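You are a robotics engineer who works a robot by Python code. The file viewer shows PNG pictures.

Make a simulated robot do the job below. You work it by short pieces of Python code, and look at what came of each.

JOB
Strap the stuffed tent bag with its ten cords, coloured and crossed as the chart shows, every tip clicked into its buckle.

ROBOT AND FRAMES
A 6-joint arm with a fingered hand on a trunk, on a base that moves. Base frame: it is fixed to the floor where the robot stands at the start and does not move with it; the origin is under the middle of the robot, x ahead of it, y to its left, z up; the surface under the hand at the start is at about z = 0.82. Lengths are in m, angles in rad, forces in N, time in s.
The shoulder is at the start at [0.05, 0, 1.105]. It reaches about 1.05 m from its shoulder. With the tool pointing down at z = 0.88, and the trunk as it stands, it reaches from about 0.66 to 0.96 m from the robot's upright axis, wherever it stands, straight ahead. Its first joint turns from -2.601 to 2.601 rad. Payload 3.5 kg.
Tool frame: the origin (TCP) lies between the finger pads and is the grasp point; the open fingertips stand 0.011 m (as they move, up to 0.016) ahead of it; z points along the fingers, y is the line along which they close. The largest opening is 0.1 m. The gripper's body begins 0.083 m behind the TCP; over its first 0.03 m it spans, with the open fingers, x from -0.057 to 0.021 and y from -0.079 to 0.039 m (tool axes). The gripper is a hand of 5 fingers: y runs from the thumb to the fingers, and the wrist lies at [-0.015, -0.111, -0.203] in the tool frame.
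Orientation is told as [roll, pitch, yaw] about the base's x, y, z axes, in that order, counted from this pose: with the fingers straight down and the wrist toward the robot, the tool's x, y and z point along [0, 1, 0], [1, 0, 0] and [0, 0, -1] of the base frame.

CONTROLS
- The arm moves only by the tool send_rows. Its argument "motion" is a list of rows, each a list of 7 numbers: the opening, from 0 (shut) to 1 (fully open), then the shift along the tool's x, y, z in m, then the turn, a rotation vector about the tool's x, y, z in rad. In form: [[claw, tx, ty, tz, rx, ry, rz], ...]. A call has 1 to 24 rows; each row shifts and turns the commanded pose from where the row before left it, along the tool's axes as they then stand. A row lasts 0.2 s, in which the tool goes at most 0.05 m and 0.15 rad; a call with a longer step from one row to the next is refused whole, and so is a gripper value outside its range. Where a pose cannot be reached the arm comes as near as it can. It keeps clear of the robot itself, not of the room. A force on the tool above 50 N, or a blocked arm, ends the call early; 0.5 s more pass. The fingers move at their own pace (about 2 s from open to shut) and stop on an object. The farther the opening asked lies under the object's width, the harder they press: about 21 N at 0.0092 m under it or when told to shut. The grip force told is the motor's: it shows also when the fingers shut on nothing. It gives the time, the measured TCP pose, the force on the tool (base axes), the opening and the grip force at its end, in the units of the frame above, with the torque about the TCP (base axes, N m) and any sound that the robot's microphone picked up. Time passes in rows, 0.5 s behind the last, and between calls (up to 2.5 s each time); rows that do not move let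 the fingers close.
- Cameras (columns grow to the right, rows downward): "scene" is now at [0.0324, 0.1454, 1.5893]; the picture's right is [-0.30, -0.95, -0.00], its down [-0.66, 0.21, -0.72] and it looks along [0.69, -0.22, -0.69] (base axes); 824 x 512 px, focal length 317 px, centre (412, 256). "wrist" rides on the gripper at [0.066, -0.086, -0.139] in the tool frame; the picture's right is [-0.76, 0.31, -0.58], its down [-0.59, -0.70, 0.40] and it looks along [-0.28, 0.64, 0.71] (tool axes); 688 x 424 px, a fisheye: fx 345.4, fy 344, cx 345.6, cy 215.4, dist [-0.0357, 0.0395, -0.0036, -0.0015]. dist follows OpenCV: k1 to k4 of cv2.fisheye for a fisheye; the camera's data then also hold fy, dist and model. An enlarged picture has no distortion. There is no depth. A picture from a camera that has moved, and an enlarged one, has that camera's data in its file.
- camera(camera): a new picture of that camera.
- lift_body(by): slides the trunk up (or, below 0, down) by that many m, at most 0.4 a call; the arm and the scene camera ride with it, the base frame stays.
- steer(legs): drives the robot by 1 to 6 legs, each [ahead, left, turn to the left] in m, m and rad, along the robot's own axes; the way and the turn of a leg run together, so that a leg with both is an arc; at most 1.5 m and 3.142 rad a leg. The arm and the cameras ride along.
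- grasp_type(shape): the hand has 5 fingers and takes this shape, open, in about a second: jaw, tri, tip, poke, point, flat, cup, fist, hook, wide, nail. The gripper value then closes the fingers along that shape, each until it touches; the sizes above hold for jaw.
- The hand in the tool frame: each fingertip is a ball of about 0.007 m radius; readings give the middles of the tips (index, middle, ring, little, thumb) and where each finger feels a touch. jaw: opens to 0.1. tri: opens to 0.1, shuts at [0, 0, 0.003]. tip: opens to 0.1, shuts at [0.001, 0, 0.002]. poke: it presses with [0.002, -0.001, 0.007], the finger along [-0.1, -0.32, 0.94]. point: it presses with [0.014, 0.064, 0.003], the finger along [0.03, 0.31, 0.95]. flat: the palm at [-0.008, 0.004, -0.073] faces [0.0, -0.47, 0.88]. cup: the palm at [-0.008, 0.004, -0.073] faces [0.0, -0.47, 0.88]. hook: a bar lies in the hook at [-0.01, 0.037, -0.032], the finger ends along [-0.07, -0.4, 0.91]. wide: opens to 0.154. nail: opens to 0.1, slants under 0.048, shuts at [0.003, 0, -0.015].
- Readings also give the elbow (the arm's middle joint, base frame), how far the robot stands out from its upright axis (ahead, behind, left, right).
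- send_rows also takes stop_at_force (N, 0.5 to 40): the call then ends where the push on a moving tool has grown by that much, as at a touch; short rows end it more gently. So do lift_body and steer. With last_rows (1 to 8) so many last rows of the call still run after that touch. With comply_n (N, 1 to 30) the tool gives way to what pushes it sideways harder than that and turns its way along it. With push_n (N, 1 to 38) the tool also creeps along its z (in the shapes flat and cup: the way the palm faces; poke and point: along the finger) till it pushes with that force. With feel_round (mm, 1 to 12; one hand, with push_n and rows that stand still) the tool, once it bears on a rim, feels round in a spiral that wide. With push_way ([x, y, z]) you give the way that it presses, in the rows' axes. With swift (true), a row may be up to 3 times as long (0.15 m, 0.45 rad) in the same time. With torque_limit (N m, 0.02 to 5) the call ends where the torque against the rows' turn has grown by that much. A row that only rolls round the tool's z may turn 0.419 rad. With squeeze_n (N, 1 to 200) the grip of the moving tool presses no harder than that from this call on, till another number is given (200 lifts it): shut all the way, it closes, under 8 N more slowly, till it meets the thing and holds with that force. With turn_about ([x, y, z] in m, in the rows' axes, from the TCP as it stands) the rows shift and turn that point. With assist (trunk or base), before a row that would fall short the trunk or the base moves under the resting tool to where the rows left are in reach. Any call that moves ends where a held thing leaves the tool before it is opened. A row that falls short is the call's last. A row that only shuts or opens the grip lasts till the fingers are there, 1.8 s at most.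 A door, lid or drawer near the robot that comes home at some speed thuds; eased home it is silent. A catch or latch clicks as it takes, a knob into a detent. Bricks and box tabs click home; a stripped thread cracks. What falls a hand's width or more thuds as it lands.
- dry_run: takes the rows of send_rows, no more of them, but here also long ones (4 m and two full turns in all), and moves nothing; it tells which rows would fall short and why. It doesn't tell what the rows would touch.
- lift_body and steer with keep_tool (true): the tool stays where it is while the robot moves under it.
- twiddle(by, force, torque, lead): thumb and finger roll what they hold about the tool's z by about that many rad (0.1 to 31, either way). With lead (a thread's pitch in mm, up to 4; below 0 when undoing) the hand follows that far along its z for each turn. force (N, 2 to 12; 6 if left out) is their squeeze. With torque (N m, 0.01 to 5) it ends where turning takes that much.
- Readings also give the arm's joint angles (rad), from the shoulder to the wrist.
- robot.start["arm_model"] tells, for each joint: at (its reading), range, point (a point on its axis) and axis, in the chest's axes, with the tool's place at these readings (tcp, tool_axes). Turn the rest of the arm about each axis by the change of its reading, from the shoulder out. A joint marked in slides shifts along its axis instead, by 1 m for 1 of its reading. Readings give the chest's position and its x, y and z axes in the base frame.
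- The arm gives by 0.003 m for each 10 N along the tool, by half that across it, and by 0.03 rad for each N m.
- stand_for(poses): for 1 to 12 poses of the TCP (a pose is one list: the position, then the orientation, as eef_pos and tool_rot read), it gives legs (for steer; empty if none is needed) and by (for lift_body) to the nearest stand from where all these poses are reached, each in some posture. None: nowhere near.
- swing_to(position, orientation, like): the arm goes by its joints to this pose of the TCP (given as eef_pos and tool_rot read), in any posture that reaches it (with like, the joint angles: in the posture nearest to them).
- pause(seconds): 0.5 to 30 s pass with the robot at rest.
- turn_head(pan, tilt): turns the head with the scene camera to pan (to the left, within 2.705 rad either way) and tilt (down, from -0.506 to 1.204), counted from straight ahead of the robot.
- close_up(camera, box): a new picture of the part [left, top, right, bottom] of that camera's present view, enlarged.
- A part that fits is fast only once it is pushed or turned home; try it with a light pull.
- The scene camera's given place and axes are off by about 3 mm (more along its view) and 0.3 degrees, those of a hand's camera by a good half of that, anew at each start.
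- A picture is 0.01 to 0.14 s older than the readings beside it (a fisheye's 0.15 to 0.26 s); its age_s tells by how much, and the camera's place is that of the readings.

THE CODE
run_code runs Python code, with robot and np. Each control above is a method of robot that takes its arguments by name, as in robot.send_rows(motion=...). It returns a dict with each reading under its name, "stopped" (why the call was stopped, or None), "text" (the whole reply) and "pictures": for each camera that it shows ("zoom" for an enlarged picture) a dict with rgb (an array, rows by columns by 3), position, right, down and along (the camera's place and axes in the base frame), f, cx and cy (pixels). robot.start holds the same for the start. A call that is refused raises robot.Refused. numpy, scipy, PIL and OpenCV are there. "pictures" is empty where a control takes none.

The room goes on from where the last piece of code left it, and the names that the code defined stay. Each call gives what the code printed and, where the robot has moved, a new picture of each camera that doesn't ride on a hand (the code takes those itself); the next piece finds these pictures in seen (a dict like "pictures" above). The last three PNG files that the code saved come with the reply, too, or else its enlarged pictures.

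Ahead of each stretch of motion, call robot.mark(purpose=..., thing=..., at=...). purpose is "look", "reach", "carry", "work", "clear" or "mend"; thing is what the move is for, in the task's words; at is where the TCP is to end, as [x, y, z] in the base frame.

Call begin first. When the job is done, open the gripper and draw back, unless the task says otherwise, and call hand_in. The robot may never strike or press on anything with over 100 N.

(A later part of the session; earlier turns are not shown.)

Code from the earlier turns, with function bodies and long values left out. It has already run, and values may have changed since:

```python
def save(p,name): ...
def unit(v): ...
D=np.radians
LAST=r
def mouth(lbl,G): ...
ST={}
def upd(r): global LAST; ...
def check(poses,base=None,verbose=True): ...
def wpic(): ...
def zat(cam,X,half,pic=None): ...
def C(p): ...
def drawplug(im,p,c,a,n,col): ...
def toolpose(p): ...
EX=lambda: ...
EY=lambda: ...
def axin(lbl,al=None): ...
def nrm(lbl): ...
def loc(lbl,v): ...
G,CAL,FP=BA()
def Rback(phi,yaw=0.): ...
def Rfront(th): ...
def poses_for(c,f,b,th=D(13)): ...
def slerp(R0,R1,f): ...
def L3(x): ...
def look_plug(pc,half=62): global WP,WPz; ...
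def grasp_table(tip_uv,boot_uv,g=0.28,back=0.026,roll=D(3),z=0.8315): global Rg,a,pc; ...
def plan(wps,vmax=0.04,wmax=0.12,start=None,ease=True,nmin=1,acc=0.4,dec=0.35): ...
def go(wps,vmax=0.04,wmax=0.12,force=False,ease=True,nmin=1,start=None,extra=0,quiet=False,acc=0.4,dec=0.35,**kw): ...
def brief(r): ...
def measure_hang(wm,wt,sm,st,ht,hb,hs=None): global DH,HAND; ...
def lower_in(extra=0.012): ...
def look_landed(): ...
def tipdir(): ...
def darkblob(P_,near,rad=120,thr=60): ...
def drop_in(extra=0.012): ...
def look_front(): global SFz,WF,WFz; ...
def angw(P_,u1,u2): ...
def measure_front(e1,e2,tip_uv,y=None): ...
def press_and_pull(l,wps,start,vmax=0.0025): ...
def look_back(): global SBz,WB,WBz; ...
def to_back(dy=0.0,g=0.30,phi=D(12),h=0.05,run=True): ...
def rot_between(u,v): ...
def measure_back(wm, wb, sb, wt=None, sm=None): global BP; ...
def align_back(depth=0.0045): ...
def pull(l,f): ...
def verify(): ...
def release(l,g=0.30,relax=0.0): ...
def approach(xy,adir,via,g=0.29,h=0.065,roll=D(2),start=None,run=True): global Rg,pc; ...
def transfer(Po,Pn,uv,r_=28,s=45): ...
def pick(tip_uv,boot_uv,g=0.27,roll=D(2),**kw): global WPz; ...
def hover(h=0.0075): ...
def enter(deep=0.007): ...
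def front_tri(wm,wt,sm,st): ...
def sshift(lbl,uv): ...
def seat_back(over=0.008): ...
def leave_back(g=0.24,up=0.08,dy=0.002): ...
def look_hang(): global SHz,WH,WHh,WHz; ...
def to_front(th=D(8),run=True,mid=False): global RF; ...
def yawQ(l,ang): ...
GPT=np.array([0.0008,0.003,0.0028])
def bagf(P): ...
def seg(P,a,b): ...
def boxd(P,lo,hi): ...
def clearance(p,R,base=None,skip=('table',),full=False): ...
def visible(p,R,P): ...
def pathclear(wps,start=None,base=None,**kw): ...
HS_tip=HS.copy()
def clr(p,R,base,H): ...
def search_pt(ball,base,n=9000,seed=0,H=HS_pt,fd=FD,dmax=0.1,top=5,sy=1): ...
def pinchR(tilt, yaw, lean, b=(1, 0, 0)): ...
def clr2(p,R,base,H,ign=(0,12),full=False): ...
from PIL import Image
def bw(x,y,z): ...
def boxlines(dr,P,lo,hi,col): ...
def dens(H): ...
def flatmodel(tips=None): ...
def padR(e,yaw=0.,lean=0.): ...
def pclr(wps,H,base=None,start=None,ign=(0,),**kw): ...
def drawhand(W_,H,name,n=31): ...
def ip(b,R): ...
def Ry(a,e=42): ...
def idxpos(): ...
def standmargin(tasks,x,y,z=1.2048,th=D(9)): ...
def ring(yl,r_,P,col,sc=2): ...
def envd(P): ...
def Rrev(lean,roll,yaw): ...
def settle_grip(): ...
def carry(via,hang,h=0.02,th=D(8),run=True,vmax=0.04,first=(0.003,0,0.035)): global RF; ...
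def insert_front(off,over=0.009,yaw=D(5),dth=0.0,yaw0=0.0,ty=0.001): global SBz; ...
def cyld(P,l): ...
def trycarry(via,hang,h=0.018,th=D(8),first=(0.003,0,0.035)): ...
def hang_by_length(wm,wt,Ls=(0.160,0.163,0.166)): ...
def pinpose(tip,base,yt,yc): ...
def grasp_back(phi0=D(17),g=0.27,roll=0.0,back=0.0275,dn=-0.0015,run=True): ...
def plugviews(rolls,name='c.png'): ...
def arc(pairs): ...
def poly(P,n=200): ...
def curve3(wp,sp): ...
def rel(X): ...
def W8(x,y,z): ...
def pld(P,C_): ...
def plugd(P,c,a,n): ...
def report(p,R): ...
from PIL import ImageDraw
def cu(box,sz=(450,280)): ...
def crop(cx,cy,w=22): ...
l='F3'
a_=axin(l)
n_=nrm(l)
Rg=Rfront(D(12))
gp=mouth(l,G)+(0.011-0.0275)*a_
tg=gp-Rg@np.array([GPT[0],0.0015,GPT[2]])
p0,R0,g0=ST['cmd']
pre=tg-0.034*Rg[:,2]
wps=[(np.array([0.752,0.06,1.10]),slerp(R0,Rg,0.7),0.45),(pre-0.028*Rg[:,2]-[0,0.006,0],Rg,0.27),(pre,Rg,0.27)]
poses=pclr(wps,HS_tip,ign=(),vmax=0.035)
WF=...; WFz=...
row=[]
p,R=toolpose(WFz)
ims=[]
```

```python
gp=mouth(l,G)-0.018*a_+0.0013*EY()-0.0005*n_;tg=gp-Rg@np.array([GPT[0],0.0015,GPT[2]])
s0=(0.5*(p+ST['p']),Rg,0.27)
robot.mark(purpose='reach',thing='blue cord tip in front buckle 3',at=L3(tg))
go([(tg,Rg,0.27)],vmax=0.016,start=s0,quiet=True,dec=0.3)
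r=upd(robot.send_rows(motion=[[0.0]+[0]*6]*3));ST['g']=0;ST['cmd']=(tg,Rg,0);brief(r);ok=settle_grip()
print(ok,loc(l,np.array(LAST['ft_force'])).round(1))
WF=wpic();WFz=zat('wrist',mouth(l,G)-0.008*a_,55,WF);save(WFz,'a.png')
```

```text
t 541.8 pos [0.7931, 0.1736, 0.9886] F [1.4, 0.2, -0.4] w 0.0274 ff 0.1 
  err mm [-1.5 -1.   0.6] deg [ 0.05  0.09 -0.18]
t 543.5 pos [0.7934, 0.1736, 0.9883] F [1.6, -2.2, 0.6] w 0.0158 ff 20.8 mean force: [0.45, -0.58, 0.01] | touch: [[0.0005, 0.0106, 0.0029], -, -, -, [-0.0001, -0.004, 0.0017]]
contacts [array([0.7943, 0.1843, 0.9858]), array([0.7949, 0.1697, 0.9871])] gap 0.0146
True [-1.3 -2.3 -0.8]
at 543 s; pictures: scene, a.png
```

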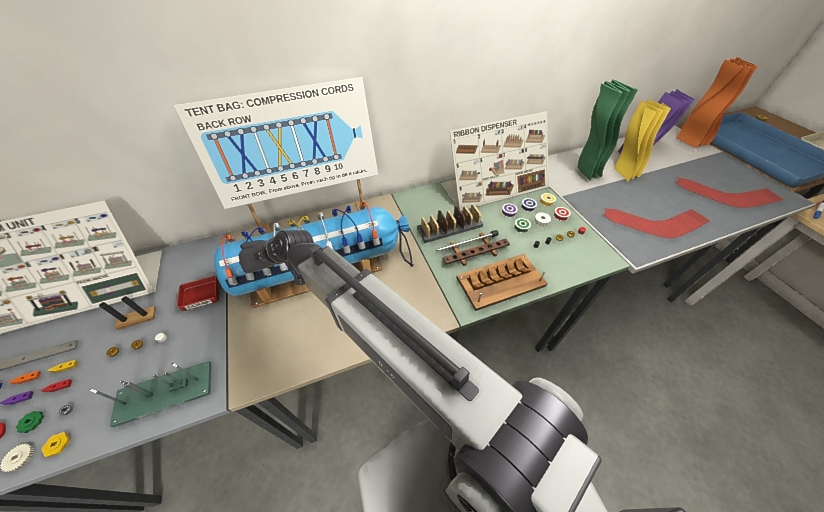

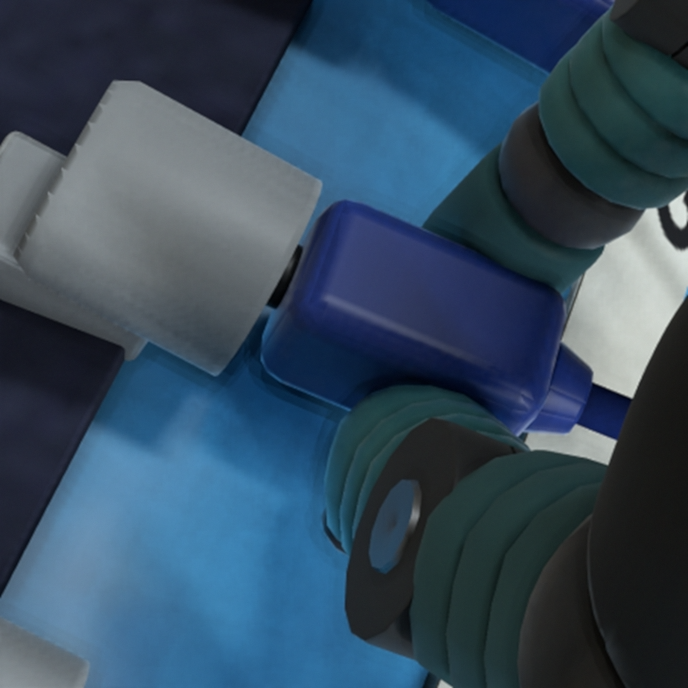

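```python
pa=0.5*(toolpose(WFz)[0]+ST['p']);pb=pa+0.0105*a_
robot.mark(purpose='work',thing='blue cord tip into front buckle 3',at=L3(pa+0.0015*a_))
r=go([(pb,Rg,0)],vmax=0.0025,wmax=0.06,start=(pa,Rg,0),ease=False,stop_at_force=22,quiet=True)
f=loc(l,np.array(r['ft_force']));print(f.round(1),r['stopped'],[x for x in r['text'].split('\n') if 'heard' in x])
WF=wpic();WFz=zat('wrist',mouth(l,G)-0.008*a_,55,WF);save(WFz,'a.png');print(loc(l,ST['p']-pa)*1000)
```

```text
t 544.9 pos [0.7909, 0.1739, 0.9827] F [8.5, 0.0, 11.5] w 0.0162 ff 20.8 touch: [[0.0007, 0.0115, 0.0027], -, -, -, [-0.0046, -0.0022, 0.0004]]
  err mm [ 3.2 -0.3  3.6] deg [ 0.47 -0.23 -0.47]
[-14.3  -0.6  -0.4] None []
[ 5.6972 -0.4798 -0.5145]
at 545 s; pictures: scene, a.png
```

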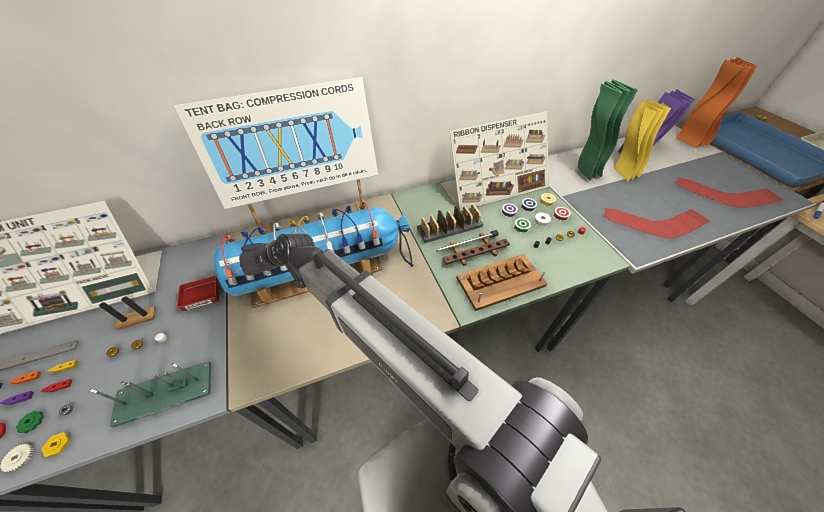

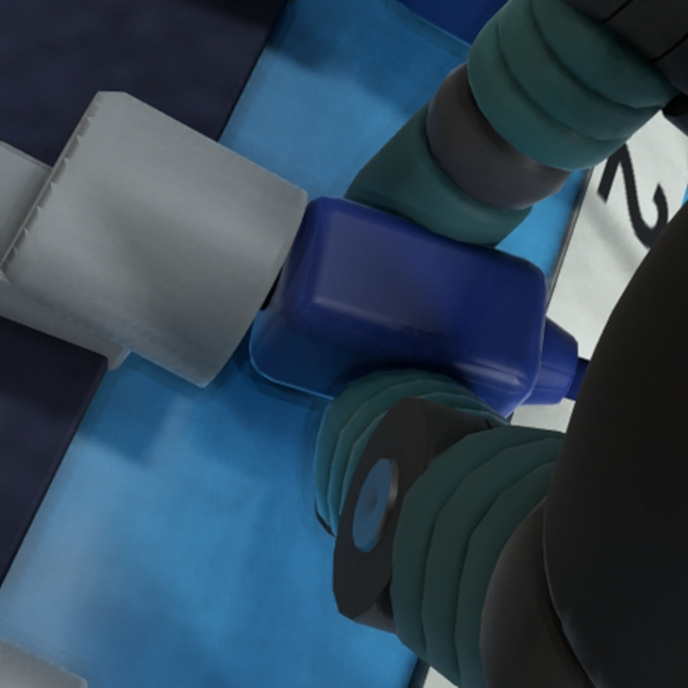

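```python
print(LAST['wrist_torque'])
Q=yawQ(l,D(7));print('back end moves y',(Q@(-a_))@EY())
c=Rg@np.array([0.0,0.003,0.002]);p2=pb+0.002*a_-0.0015*EY();p2=p2+c-Q@c
if (Q@(-a_))@EY()<0:
    r=go([(p2,Q@Rg,0)],vmax=0.0025,wmax=0.05,start=ST['cmd'],ease=False,stop_at_force=9,quiet=True,extra=1)
    f=loc(l,np.array(r['ft_force']));print(f.round(1),r['stopped'],[x for x in r['text'].split('\n') if 'heard' in x])
    WF=wpic();WFz=zat('wrist',mouth(l,G)-0.008*a_,55,WF);save(WFz,'a.png');print(loc(l,ST['p']-pa)*1000)
```

```text
[0.05, -0.01, -0.01]
back end moves y -0.12186934340514749
t 545.9 pos [0.79, 0.1699, 0.9811] F [10.4, -1.4, 12.8] w 0.0162 ff 21.2 touch: [[-0.0003, 0.0111, 0.0031], -, -, -, [-0.0028, -0.0026, 0.0014]]
  err mm [ 3.6 -2.7  4. ] deg [ 0.28 -0.23 -0.41]
[-16.4  -2.1  -1.1] None []
[ 7.6727 -4.4125 -0.4826]
at 546 s; pictures: scene, a.png
```

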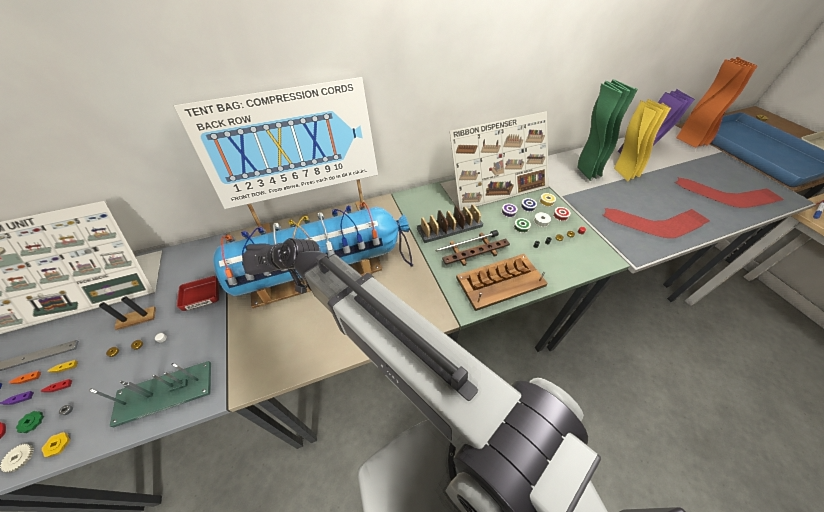

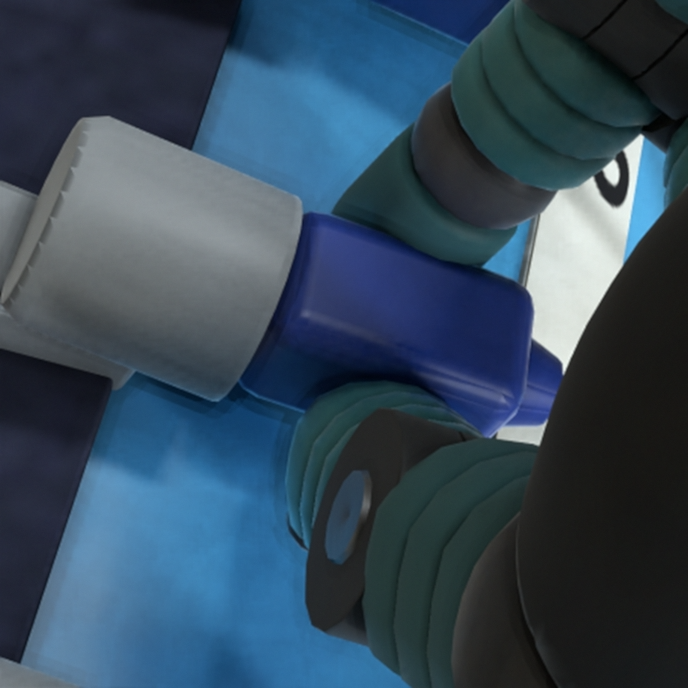

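```python
R1=ST['cmd'][1];pp=ST['p'].copy()
back=-f[0]/2200+0.0042;tgp=ST['cmd'][0]-back*a_+0.0012*EY()
robot.mark(purpose='work',thing='blue cord tip, light pull',at=L3(tgp))
r=go([(tgp,R1,0)],vmax=0.005,start=ST['cmd'],ease=False,extra=2,quiet=True);print('  pull',loc(l,np.array(r['mean force'])).round(1),[x for x in r['text'].split('\n') if 'heard' in x])
WF=wpic();WFz=zat('wrist',mouth(l,G)-0.008*a_,55,WF);save(WFz,'a.png');print(loc(l,ST['p']-pp)*1000)
```

```text
t 547.4 pos [0.7947, 0.1731, 0.9873] F [9.1, -1.0, 6.2] w 0.0184 ff 20.8 mean force: [3.67, -3.28, 1.44] | touch: [[0.0097, 0.0075, 0.0027], -, -, -, [0.0043, -0.0047, 0.002]]
  err mm [ 1.7 -1.1  0.6] deg [-0.17 -0.11 -0.  ]
  pull [-3.2 -3.5 -2. ] []
[-7.8886  2.8863 -0.4568]
at 547 s; pictures: scene, a.png
```

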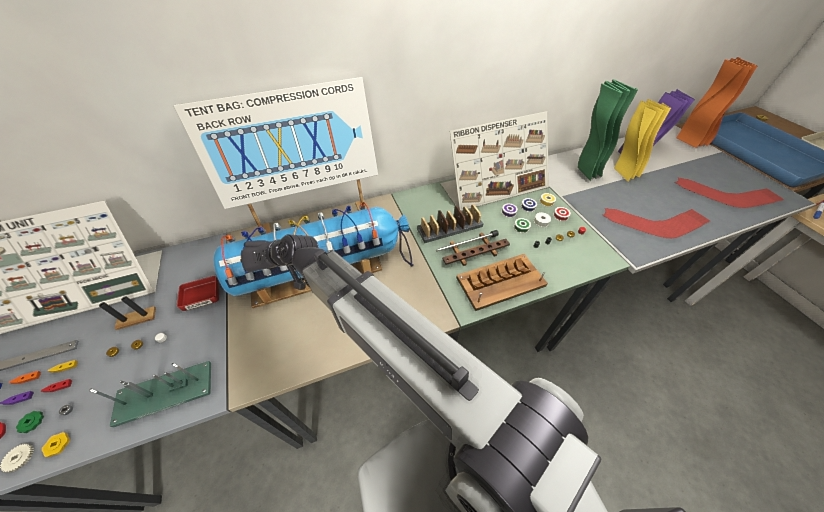

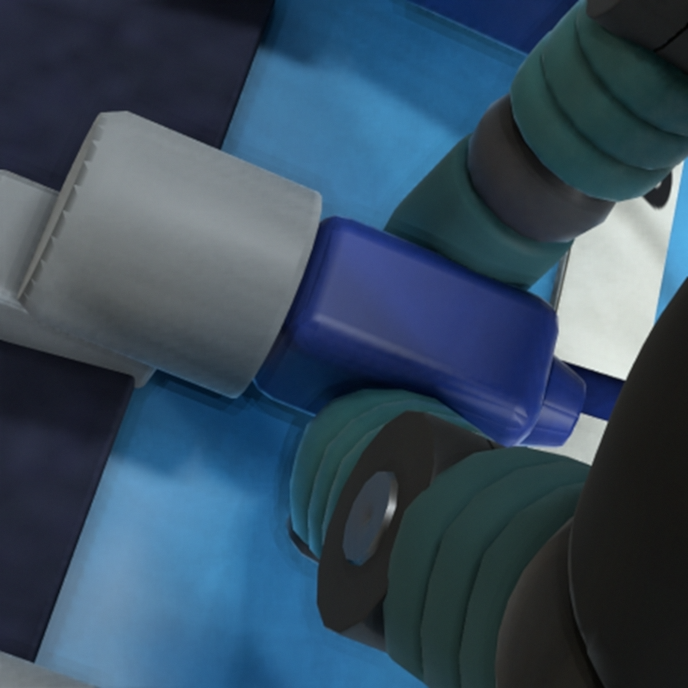

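```python
r=upd(robot.pause(seconds=0.5));print(r['text'])
print(loc(l,np.array(r['ft_force'])).round(1),loc(l,np.array(r.get('mean force',r['ft_force']))).round(1),loc(l,ST['p']-pp)*1000)
WF=wpic();WFz=zat('wrist',mouth(l,G)-0.008*a_,55,WF);save(WFz,'a.png')
```

```text
time_s: 548.0
eef_pos: [0.795, 0.1709, 0.9881]
tool_rot: [-0.746, -0.098, 1.565]
ft_force: [8.6, -2.0, 5.8]
mean force: [1.9, -4.27, 1.29]
wrist_torque: [-0.02, -0.02, 0.01]
gripper_width: 0.0169
finger_force: 20.8
shape: tip
fingertips: [[0.0056, 0.013, 0.0032], [-0.0075, -0.0157, -0.0489], [-0.0236, -0.0191, -0.0557], [-0.0324, -0.0171, -0.0634], [0.0031, -0.0099, 0.0025]]
touch: [[0.0065, 0.0089, 0.0029], -, -, -, [0.0044, -0.0056, 0.0023]]
joint angles: [-0.476, 1.447, 0.0, 0.089, 0.663, -0.569, -1.717]
elbow: [0.5835, 0.0014, 1.15]
trunk travel left (down, up): [-0.7, 0.01]
robot x, y, heading: [0.1149, -0.2098, 0.003]
stands out: [0.693, 0.338, 0.422, 0.31]
chest position: [0.1146, -0.2115, 1.2052]
chest axes: [[1.0, -0.0016, 0.0006], [0.0016, 1.0, -0.0009], [-0.0006, 0.0009, 1.0]]
head pan, tilt: [-0.3, 0.878]
[-9.6 -2.6 -3.6] [-2.  -4.4 -0.6] [-8.6333  0.6714 -0.1255]
at 548 s; pictures: scene, a.png
```

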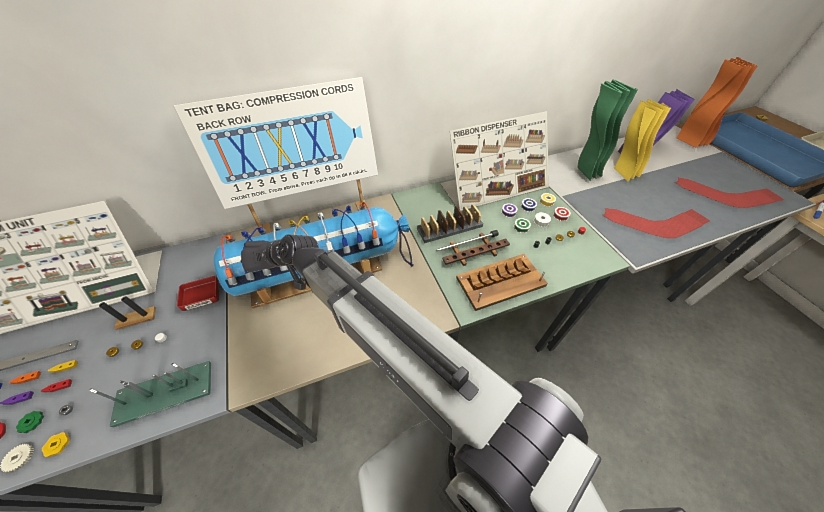

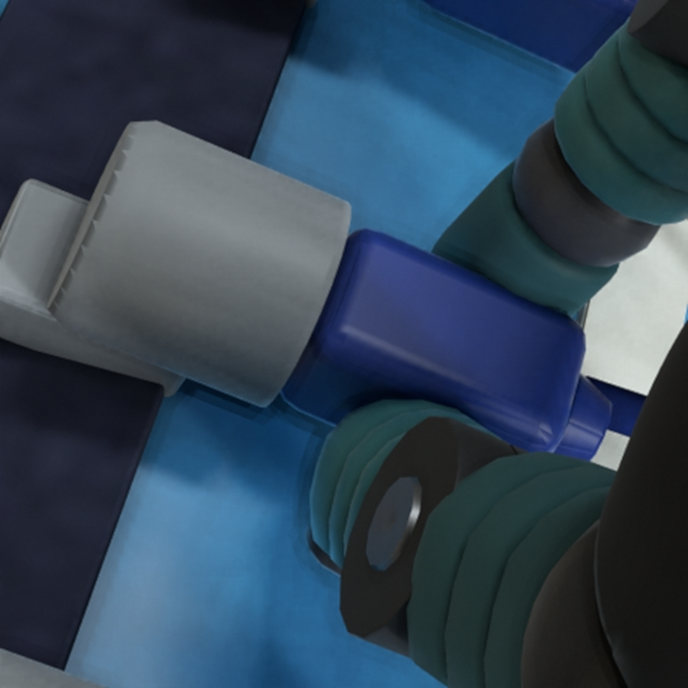

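```python
p0=ST['cmd'][0]+0.002*a_
robot.mark(purpose='clear',thing='blue cord tip in front buckle 3',at=L3(pre))
go([(p0,R1,0.28)],start=(ST['cmd'][0],R1,0.28),ease=False,quiet=True,nmin=2)
go([(p0-0.016*R1[:,2],R1,0.28),(pre,Rg,0.28)],vmax=0.018,start=ST['cmd'],quiet=True,acc=0.4)
print(LAST['text'])
WF=wpic();WFz=zat('wrist',mouth(l,G)-0.008*a_,55,WF);save(WFz,'a.png')
row=[]
for k in ('F1','F2','F3','F4','F5'):
    P_=zat('wrist',mouth(k,G)-0.002*axin(k),18,WF);P=P_['rgb'];h,w_=P.shape[:2]
    d=np.linalg.norm(np.array(P_['position'])-mouth(k,G));s=int(0.018*P_['f']/d)
    row.append(np.array(Image.fromarray(P).crop((w_//2-s,h//2-s,w_//2+s,h//2+s)).resize((330,330),Image.LANCZOS)))
Image.fromarray(np.hstack(row)).save('c.png')
```

```text
t 549.0 pos [0.7921, 0.1734, 0.9859] F [0.4, -0.2, -0.1] w 0.0237 ff 0.1 
  err mm [ 0.2 -0.7  0.9] deg [0.06 0.23 0.03]
t 550.1 pos [0.7692, 0.1707, 1.0118] F [0.6, -0.2, -0.1] w 0.0261 ff 0.0 
  err mm [-1.1 -1.  -0.1] deg [ 0.34  0.11 -0.24]
time_s: 550.1
eef_pos: [0.7692, 0.1707, 1.0118]
tool_rot: [-0.749, -0.006, 1.632]
ft_force: [0.6, -0.2, -0.1]
wrist_torque: [0.01, 0.01, -0.02]
gripper_width: 0.0261
finger_force: 0.0
shape: tip
fingertips: [[-0.0003, 0.0206, 0.0039], [-0.0086, -0.0119, -0.0333], [-0.0237, -0.0167, -0.041], [-0.0328, -0.0156, -0.0481], [0.0, -0.0222, 0.0024]]
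joint angles: [-0.497, 1.508, 0.0, 0.073, 0.543, -0.674, -1.677]
elbow: [0.5642, 0.0049, 1.1764]
joints allow a turn about the tool's z of: [0.524, -2.094]
trunk travel left (down, up): [-0.7, 0.01]
robot x, y, heading: [0.1149, -0.2098, 0.003]
stands out: [0.671, 0.338, 0.424, 0.31]
chest position: [0.1138, -0.2122, 1.2043]
chest axes: [[1.0, -0.0016, 0.0008], [0.0016, 1.0, -0.0013], [-0.0008, 0.0013, 1.0]]
head pan, tilt: [-0.3, 0.878]
at 550 s; pictures: scene, a.png, c.png
```

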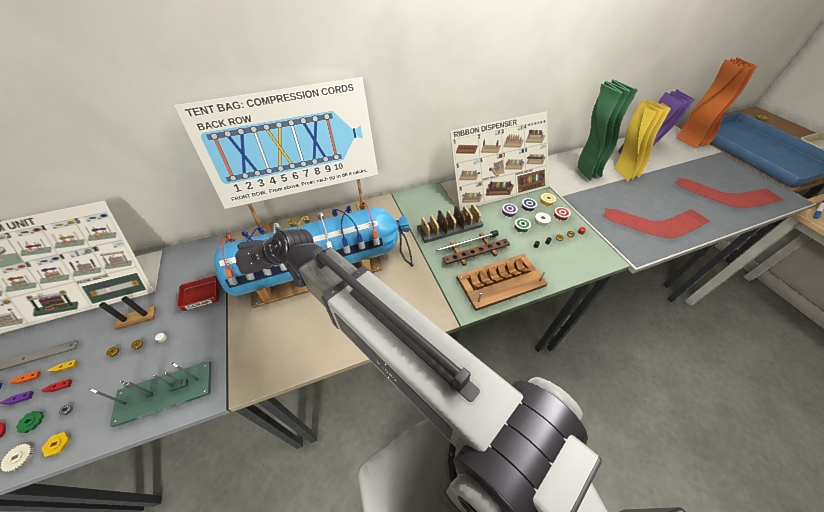

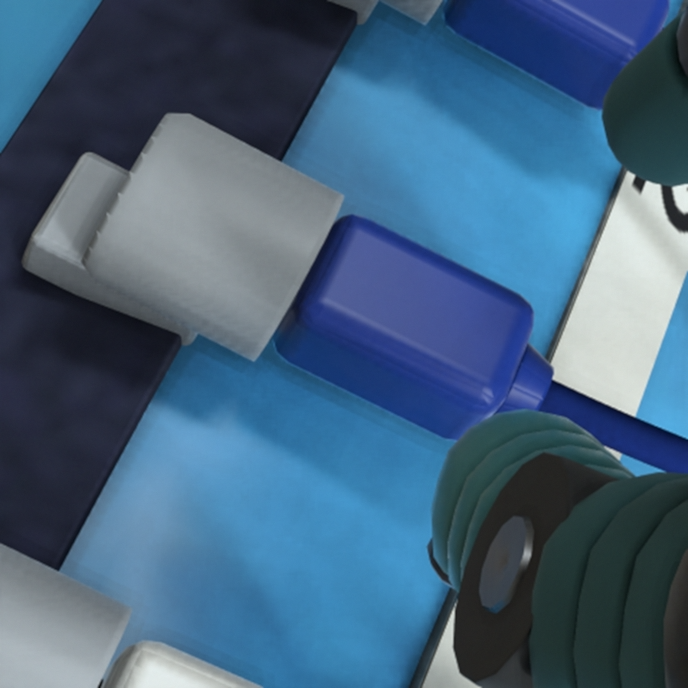

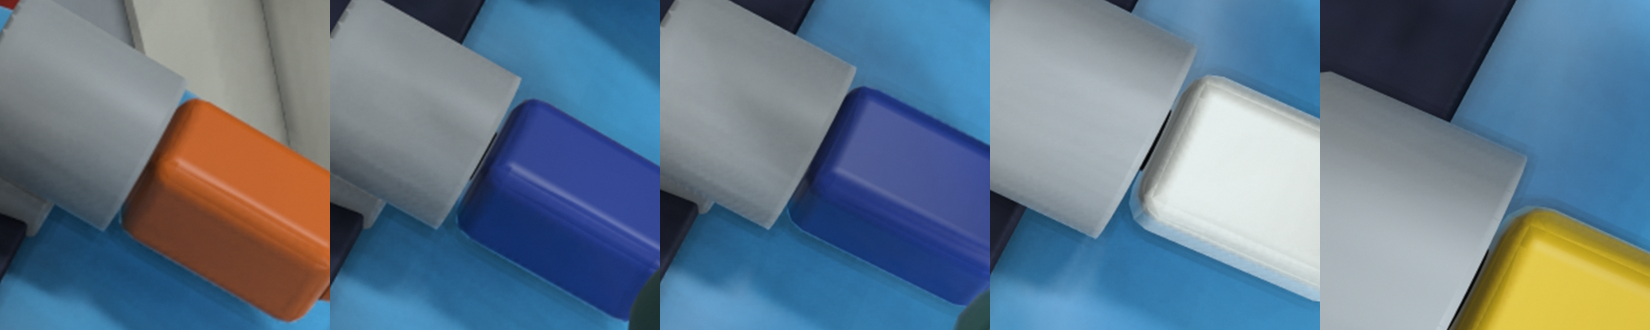

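```python
camt=np.array([0.066,-0.086,-0.139])
p0,R0,g0=ST['cmd']
for phi,x,z in ((0,0.92,1.105),(5,0.925,1.105),(-5,0.91,1.105),(10,0.93,1.10)):
    Rv=Rback(D(phi));v1=np.array([x,-0.03,z]);v2=np.array([x+0.01,-0.29,z])
    wps=[(p0-0.035*R0[:,2]+[0,0,0.02],R0,0.28),(np.array([0.80,0.10,1.11]),slerp(R0,Rv,0.5),0.28),(v1,Rv,0.28),(v2,Rv,0.28)]
    print(phi,x,z);pclr(wps,HS_tip,ign=(),vmax=0.035)
    print(clr2(v1,Rv,ST['base'],HS_tip,ign=(),full=True))
    for v,ks in ((v1,(1,3,5)),(v2,(6,8,10))):
        cam=v+Rv@camt;print('  ',[(k,int(np.degrees(np.arccos(unit(mouth('B%d'%k,G)-cam)@axin('B1')))),round(float((cam-mouth('B%d'%k,G))@nrm('B1')/abs((cam-mouth('B%d'%k,G))@EY())*46),1)) for k in ks])
```

```text
0 0.92 1.105
clearance [((0.0263, 'arches', 12), 0), ((0.0511, 'arches', 12), 1), ((0.0544, 'arch10', 12), 13)]
rows 20 margins [ 2.047  0.677  9.    -0.005  2.21  -0.155  1.266] max jump 0.16
[(0.064, 'arches', 12), (0.0936, 'arch10', 12), (0.0966, 'chart', 7), (0.101, 'bag', 12), (0.119, 'buckles', 12)]
   [(1, 54, 8.8), (3, 47, 11.5), (5, 37, 16.6)]
   [(6, 56, 7.5), (8, 49, 9.6), (10, 40, 13.3)]
5 0.925 1.105
clearance [((0.0264, 'arches', 12), 0), ((0.0511, 'arches', 12), 1), ((0.0559, 'arch10', 12), 13)]
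rows 20 margins [ 2.047  0.679  9.     0.007  2.205 -0.048  1.215] max jump 0.15
[(0.0654, 'arches', 12), (0.0943, 'arch10', 12), (0.0972, 'chart', 7), (0.1023, 'bag', 12), (0.1178, 'buckles', 12)]
   [(1, 54, 7.7), (3, 47, 10.0), (5, 37, 14.5)]
   [(6, 56, 6.5), (8, 49, 8.3), (10, 40, 11.5)]
-5 0.91 1.105
clearance [((0.0263, 'arches', 12), 0), ((0.051, 'arches', 12), 1), ((0.0519, 'arch10', 12), 13)]
rows 20 margins [ 2.048  0.675  9.    -0.012  2.205 -0.256  1.317] max jump 0.16
[(0.0615, 'arches', 12), (0.0926, 'arch10', 12), (0.099, 'bag', 12), (0.1012, 'chart', 7), (0.122, 'buckles', 12)]
   [(1, 54, 9.4), (3, 47, 12.3), (5, 37, 17.7)]
   [(6, 55, 8.1), (8, 49, 10.3), (10, 40, 14.3)]
10 0.93 1.1
clearance [((0.0264, 'arches', 12), 0), ((0.0512, 'arches', 12), 1), ((0.0529, 'arch10', 12), 13)]
rows 20 margins [2.047 0.683 9.    0.02  2.191 0.066 1.158] max jump 0.14
[(0.0624, 'arches', 12), (0.092, 'arch10', 13), (0.0965, 'chart', 7), (0.0989, 'bag', 12), (0.1118, 'buckles', 12)]
   [(1, 55, 6.2), (3, 48, 8.2), (5, 38, 11.8)]
   [(6, 56, 5.2), (8, 50, 6.6), (10, 41, 9.1)]
at 550 s; pictures: none, as the robot has not moved
```

```python
Rv=Rback(D(11));v1=np.array([0.93,-0.06,1.10])
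wps=[(p0-0.035*R0[:,2]+[0,-0.005,0.02],R0,0.28),(np.array([0.80,0.09,1.11]),slerp(R0,Rv,0.5),0.28),(v1,Rv,0.28)]
poses=pclr(wps,HS_tip,ign=(),vmax=0.035)
robot.mark(purpose='look',thing='back buckles',at=L3(v1))
go(wps,vmax=0.035,start=ST['cmd'],quiet=True,extra=1)
def seams(ks,name):
    W=wpic();row=[]
    for k in ks:
        P_=zat('wrist',mouth(k,G)-0.004*axin(k),18,W);P=P_['rgb'];h,w_=P.shape[:2]
        d=np.linalg.norm(np.array(P_['position'])-mouth(k,G));s=int(0.022*P_['f']/d)
        im=Image.fromarray((255*(P/255.)**0.7).astype(np.uint8)).crop((w_//2-s,h//2-s,w_//2+s,h//2+s)).resize((400,400),Image.LANCZOS);ImageDraw.Draw(im).text((4,4),k,fill='red');row.append(np.array(im));SEAM[k]=P_
    while len(row)%4: row.append(np.zeros_like(row[0]))
    Image.fromarray(np.vstack([np.hstack(row[i:i+4]) for i in range(0,len(row),4)])).save(name);return W
SEAM={}
W=seams(['B%d'%k for k in range(1,9)],'c.png');save(W,'a.png')
```

```text
clearance [((0.026, 'arches', 12), 0), ((0.0499, 'arches', 12), 1), ((0.0601, 'arches', 12), 10)]
rows 13 margins [2.052 0.682 9.    0.054 2.214 0.09  1.351] max jump 0.13
t 553.1 pos [0.9294, -0.0633, 1.0993] F [-0.2, -0.1, -1.1] w 0.0262 ff 0.1 
  err mm [-0.6 -3.3 -0.7] deg [ 0.17  0.07 -0.06]
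at 553 s; pictures: scene, c.png, a.png
```

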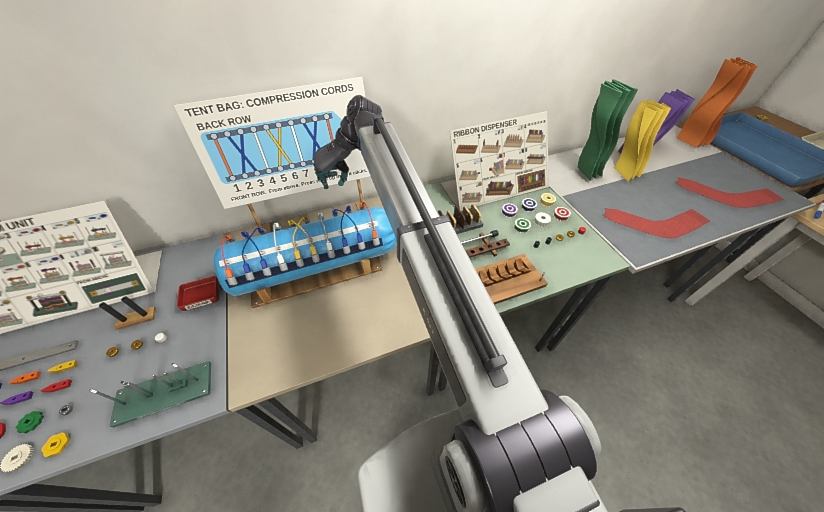

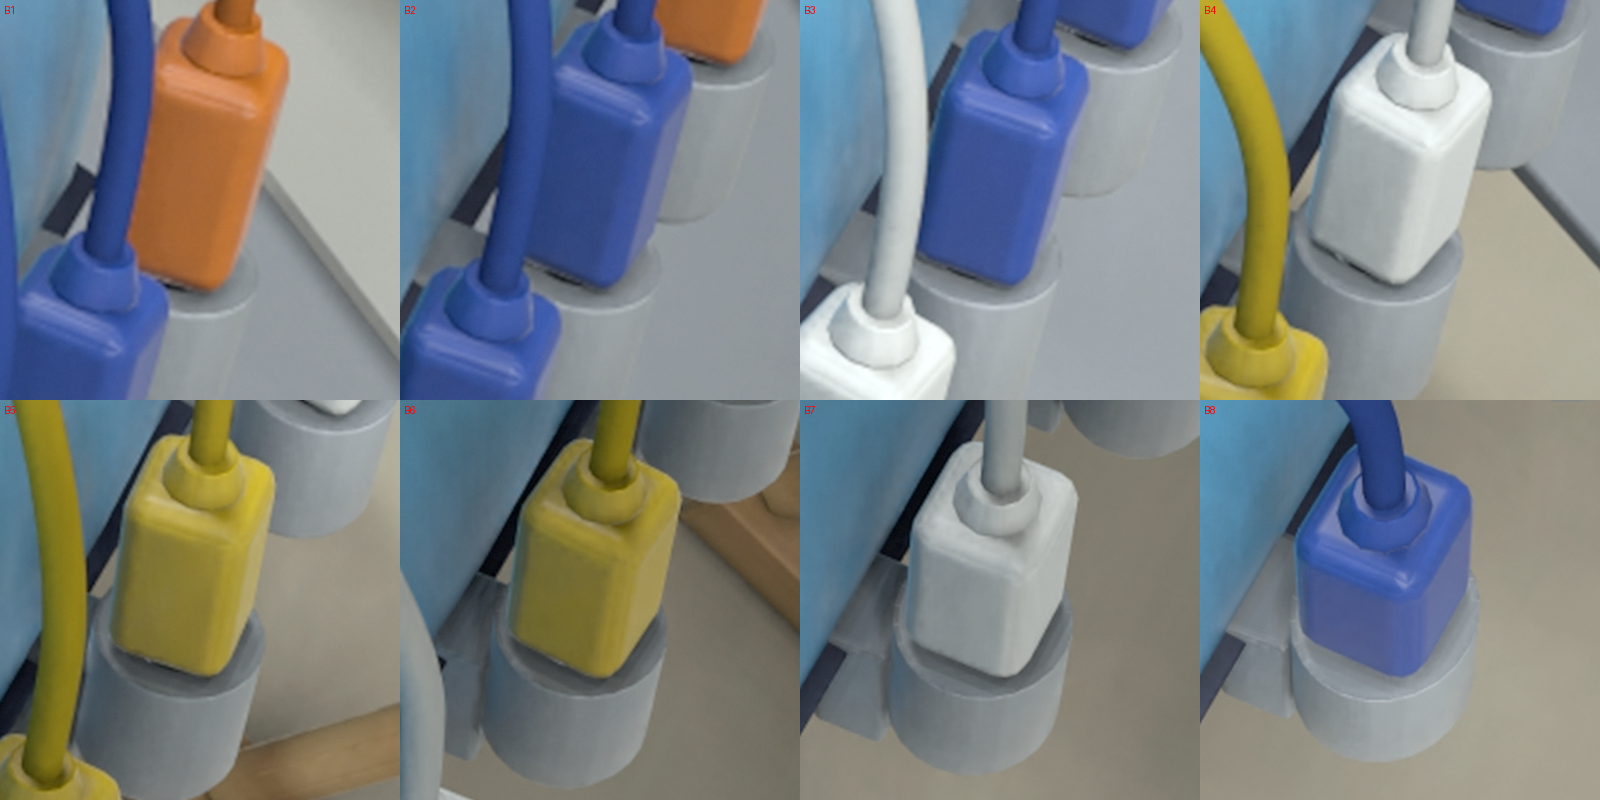

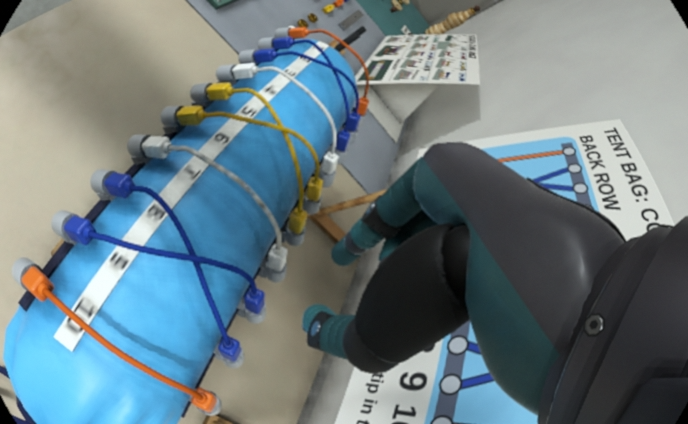

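```python
p0,R0,g0=ST['cmd'];tg=np.array([0.87,-0.32,1.15]);Re=Rback(D(16))
wps=[(np.array([0.91,-0.16,1.125]),slerp(R0,Re,0.5),0.6),(tg,Re,1.0)]
poses=pclr(wps,HS_tip,ign=(),vmax=0.035)
if check(poses)>0.005:
    robot.mark(purpose='clear',thing='strapped tent bag',at=L3(tg))
    go(wps,vmax=0.035,start=ST['cmd'],quiet=True,extra=1)
    W=seams(['B7','B8','B9','B10','F3','F4','F5','F6','F7','F8','F9','F10'],'c.png')
    c=0.5*(mouth('B5',G)+mouth('F6',G))+[0,0,0.03]
    save(zat('scene',c,62),'b.png')
```

```text
clearance [((0.0609, 'arch10', 12), 1), ((0.0641, 'arches', 12), 0), ((0.0659, 'arch10', 12), 2)]
rows 10 margins [2.249 0.637 9.    0.059 2.154 0.095 1.091] max jump 0.05
rows 10 margins [2.249 0.637 9.    0.059 2.154 0.095 1.091] max jump 0.05
t 555.8 pos [0.8698, -0.3211, 1.1492] F [-0.5, -0.5, -0.5] w 0.0893 ff 0.0 
  err mm [-0.2 -1.1 -0.8] deg [ 0.17  0.03 -0.12]
at 556 s; pictures: scene, c.png, b.png
```

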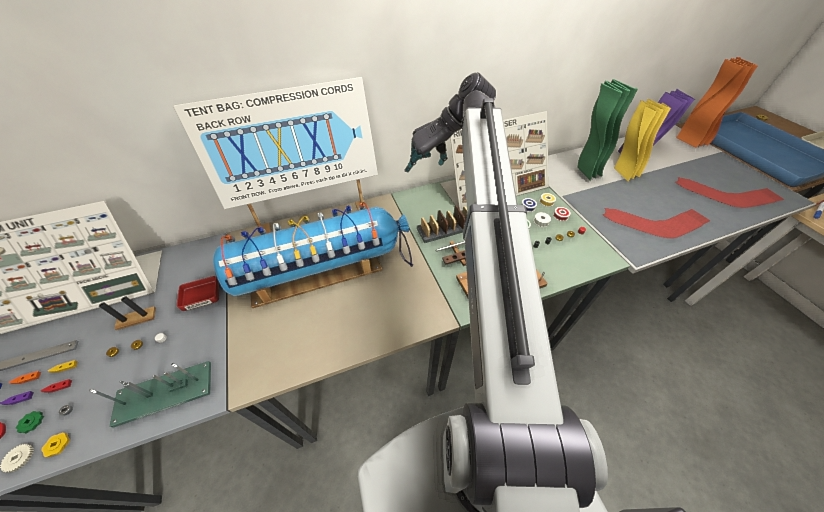

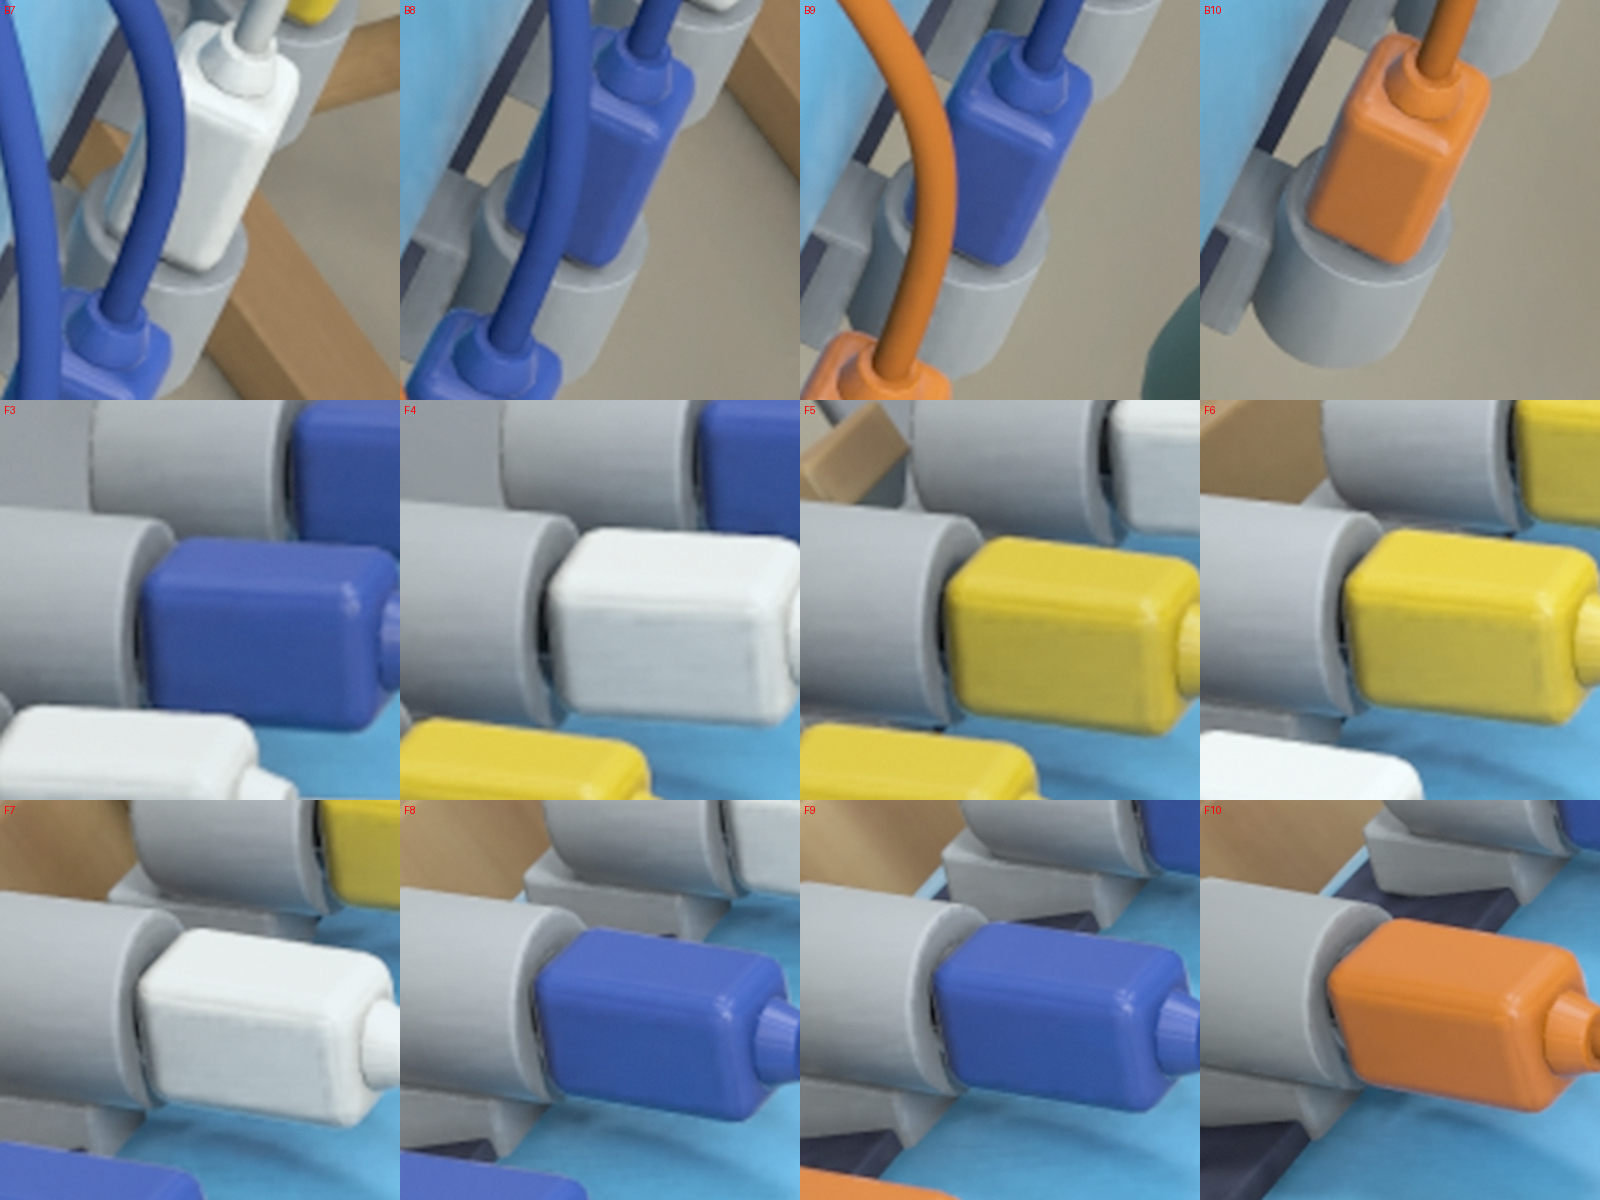

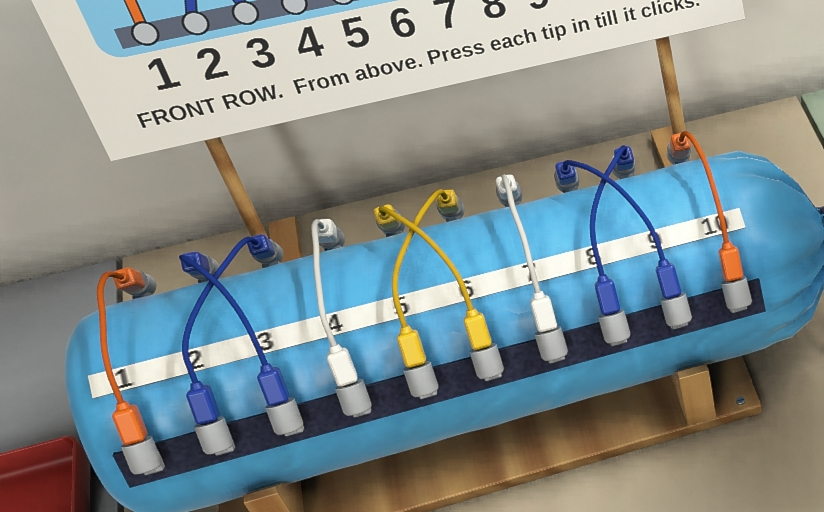

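Request:
hand_in()

```text
Handed in.
```

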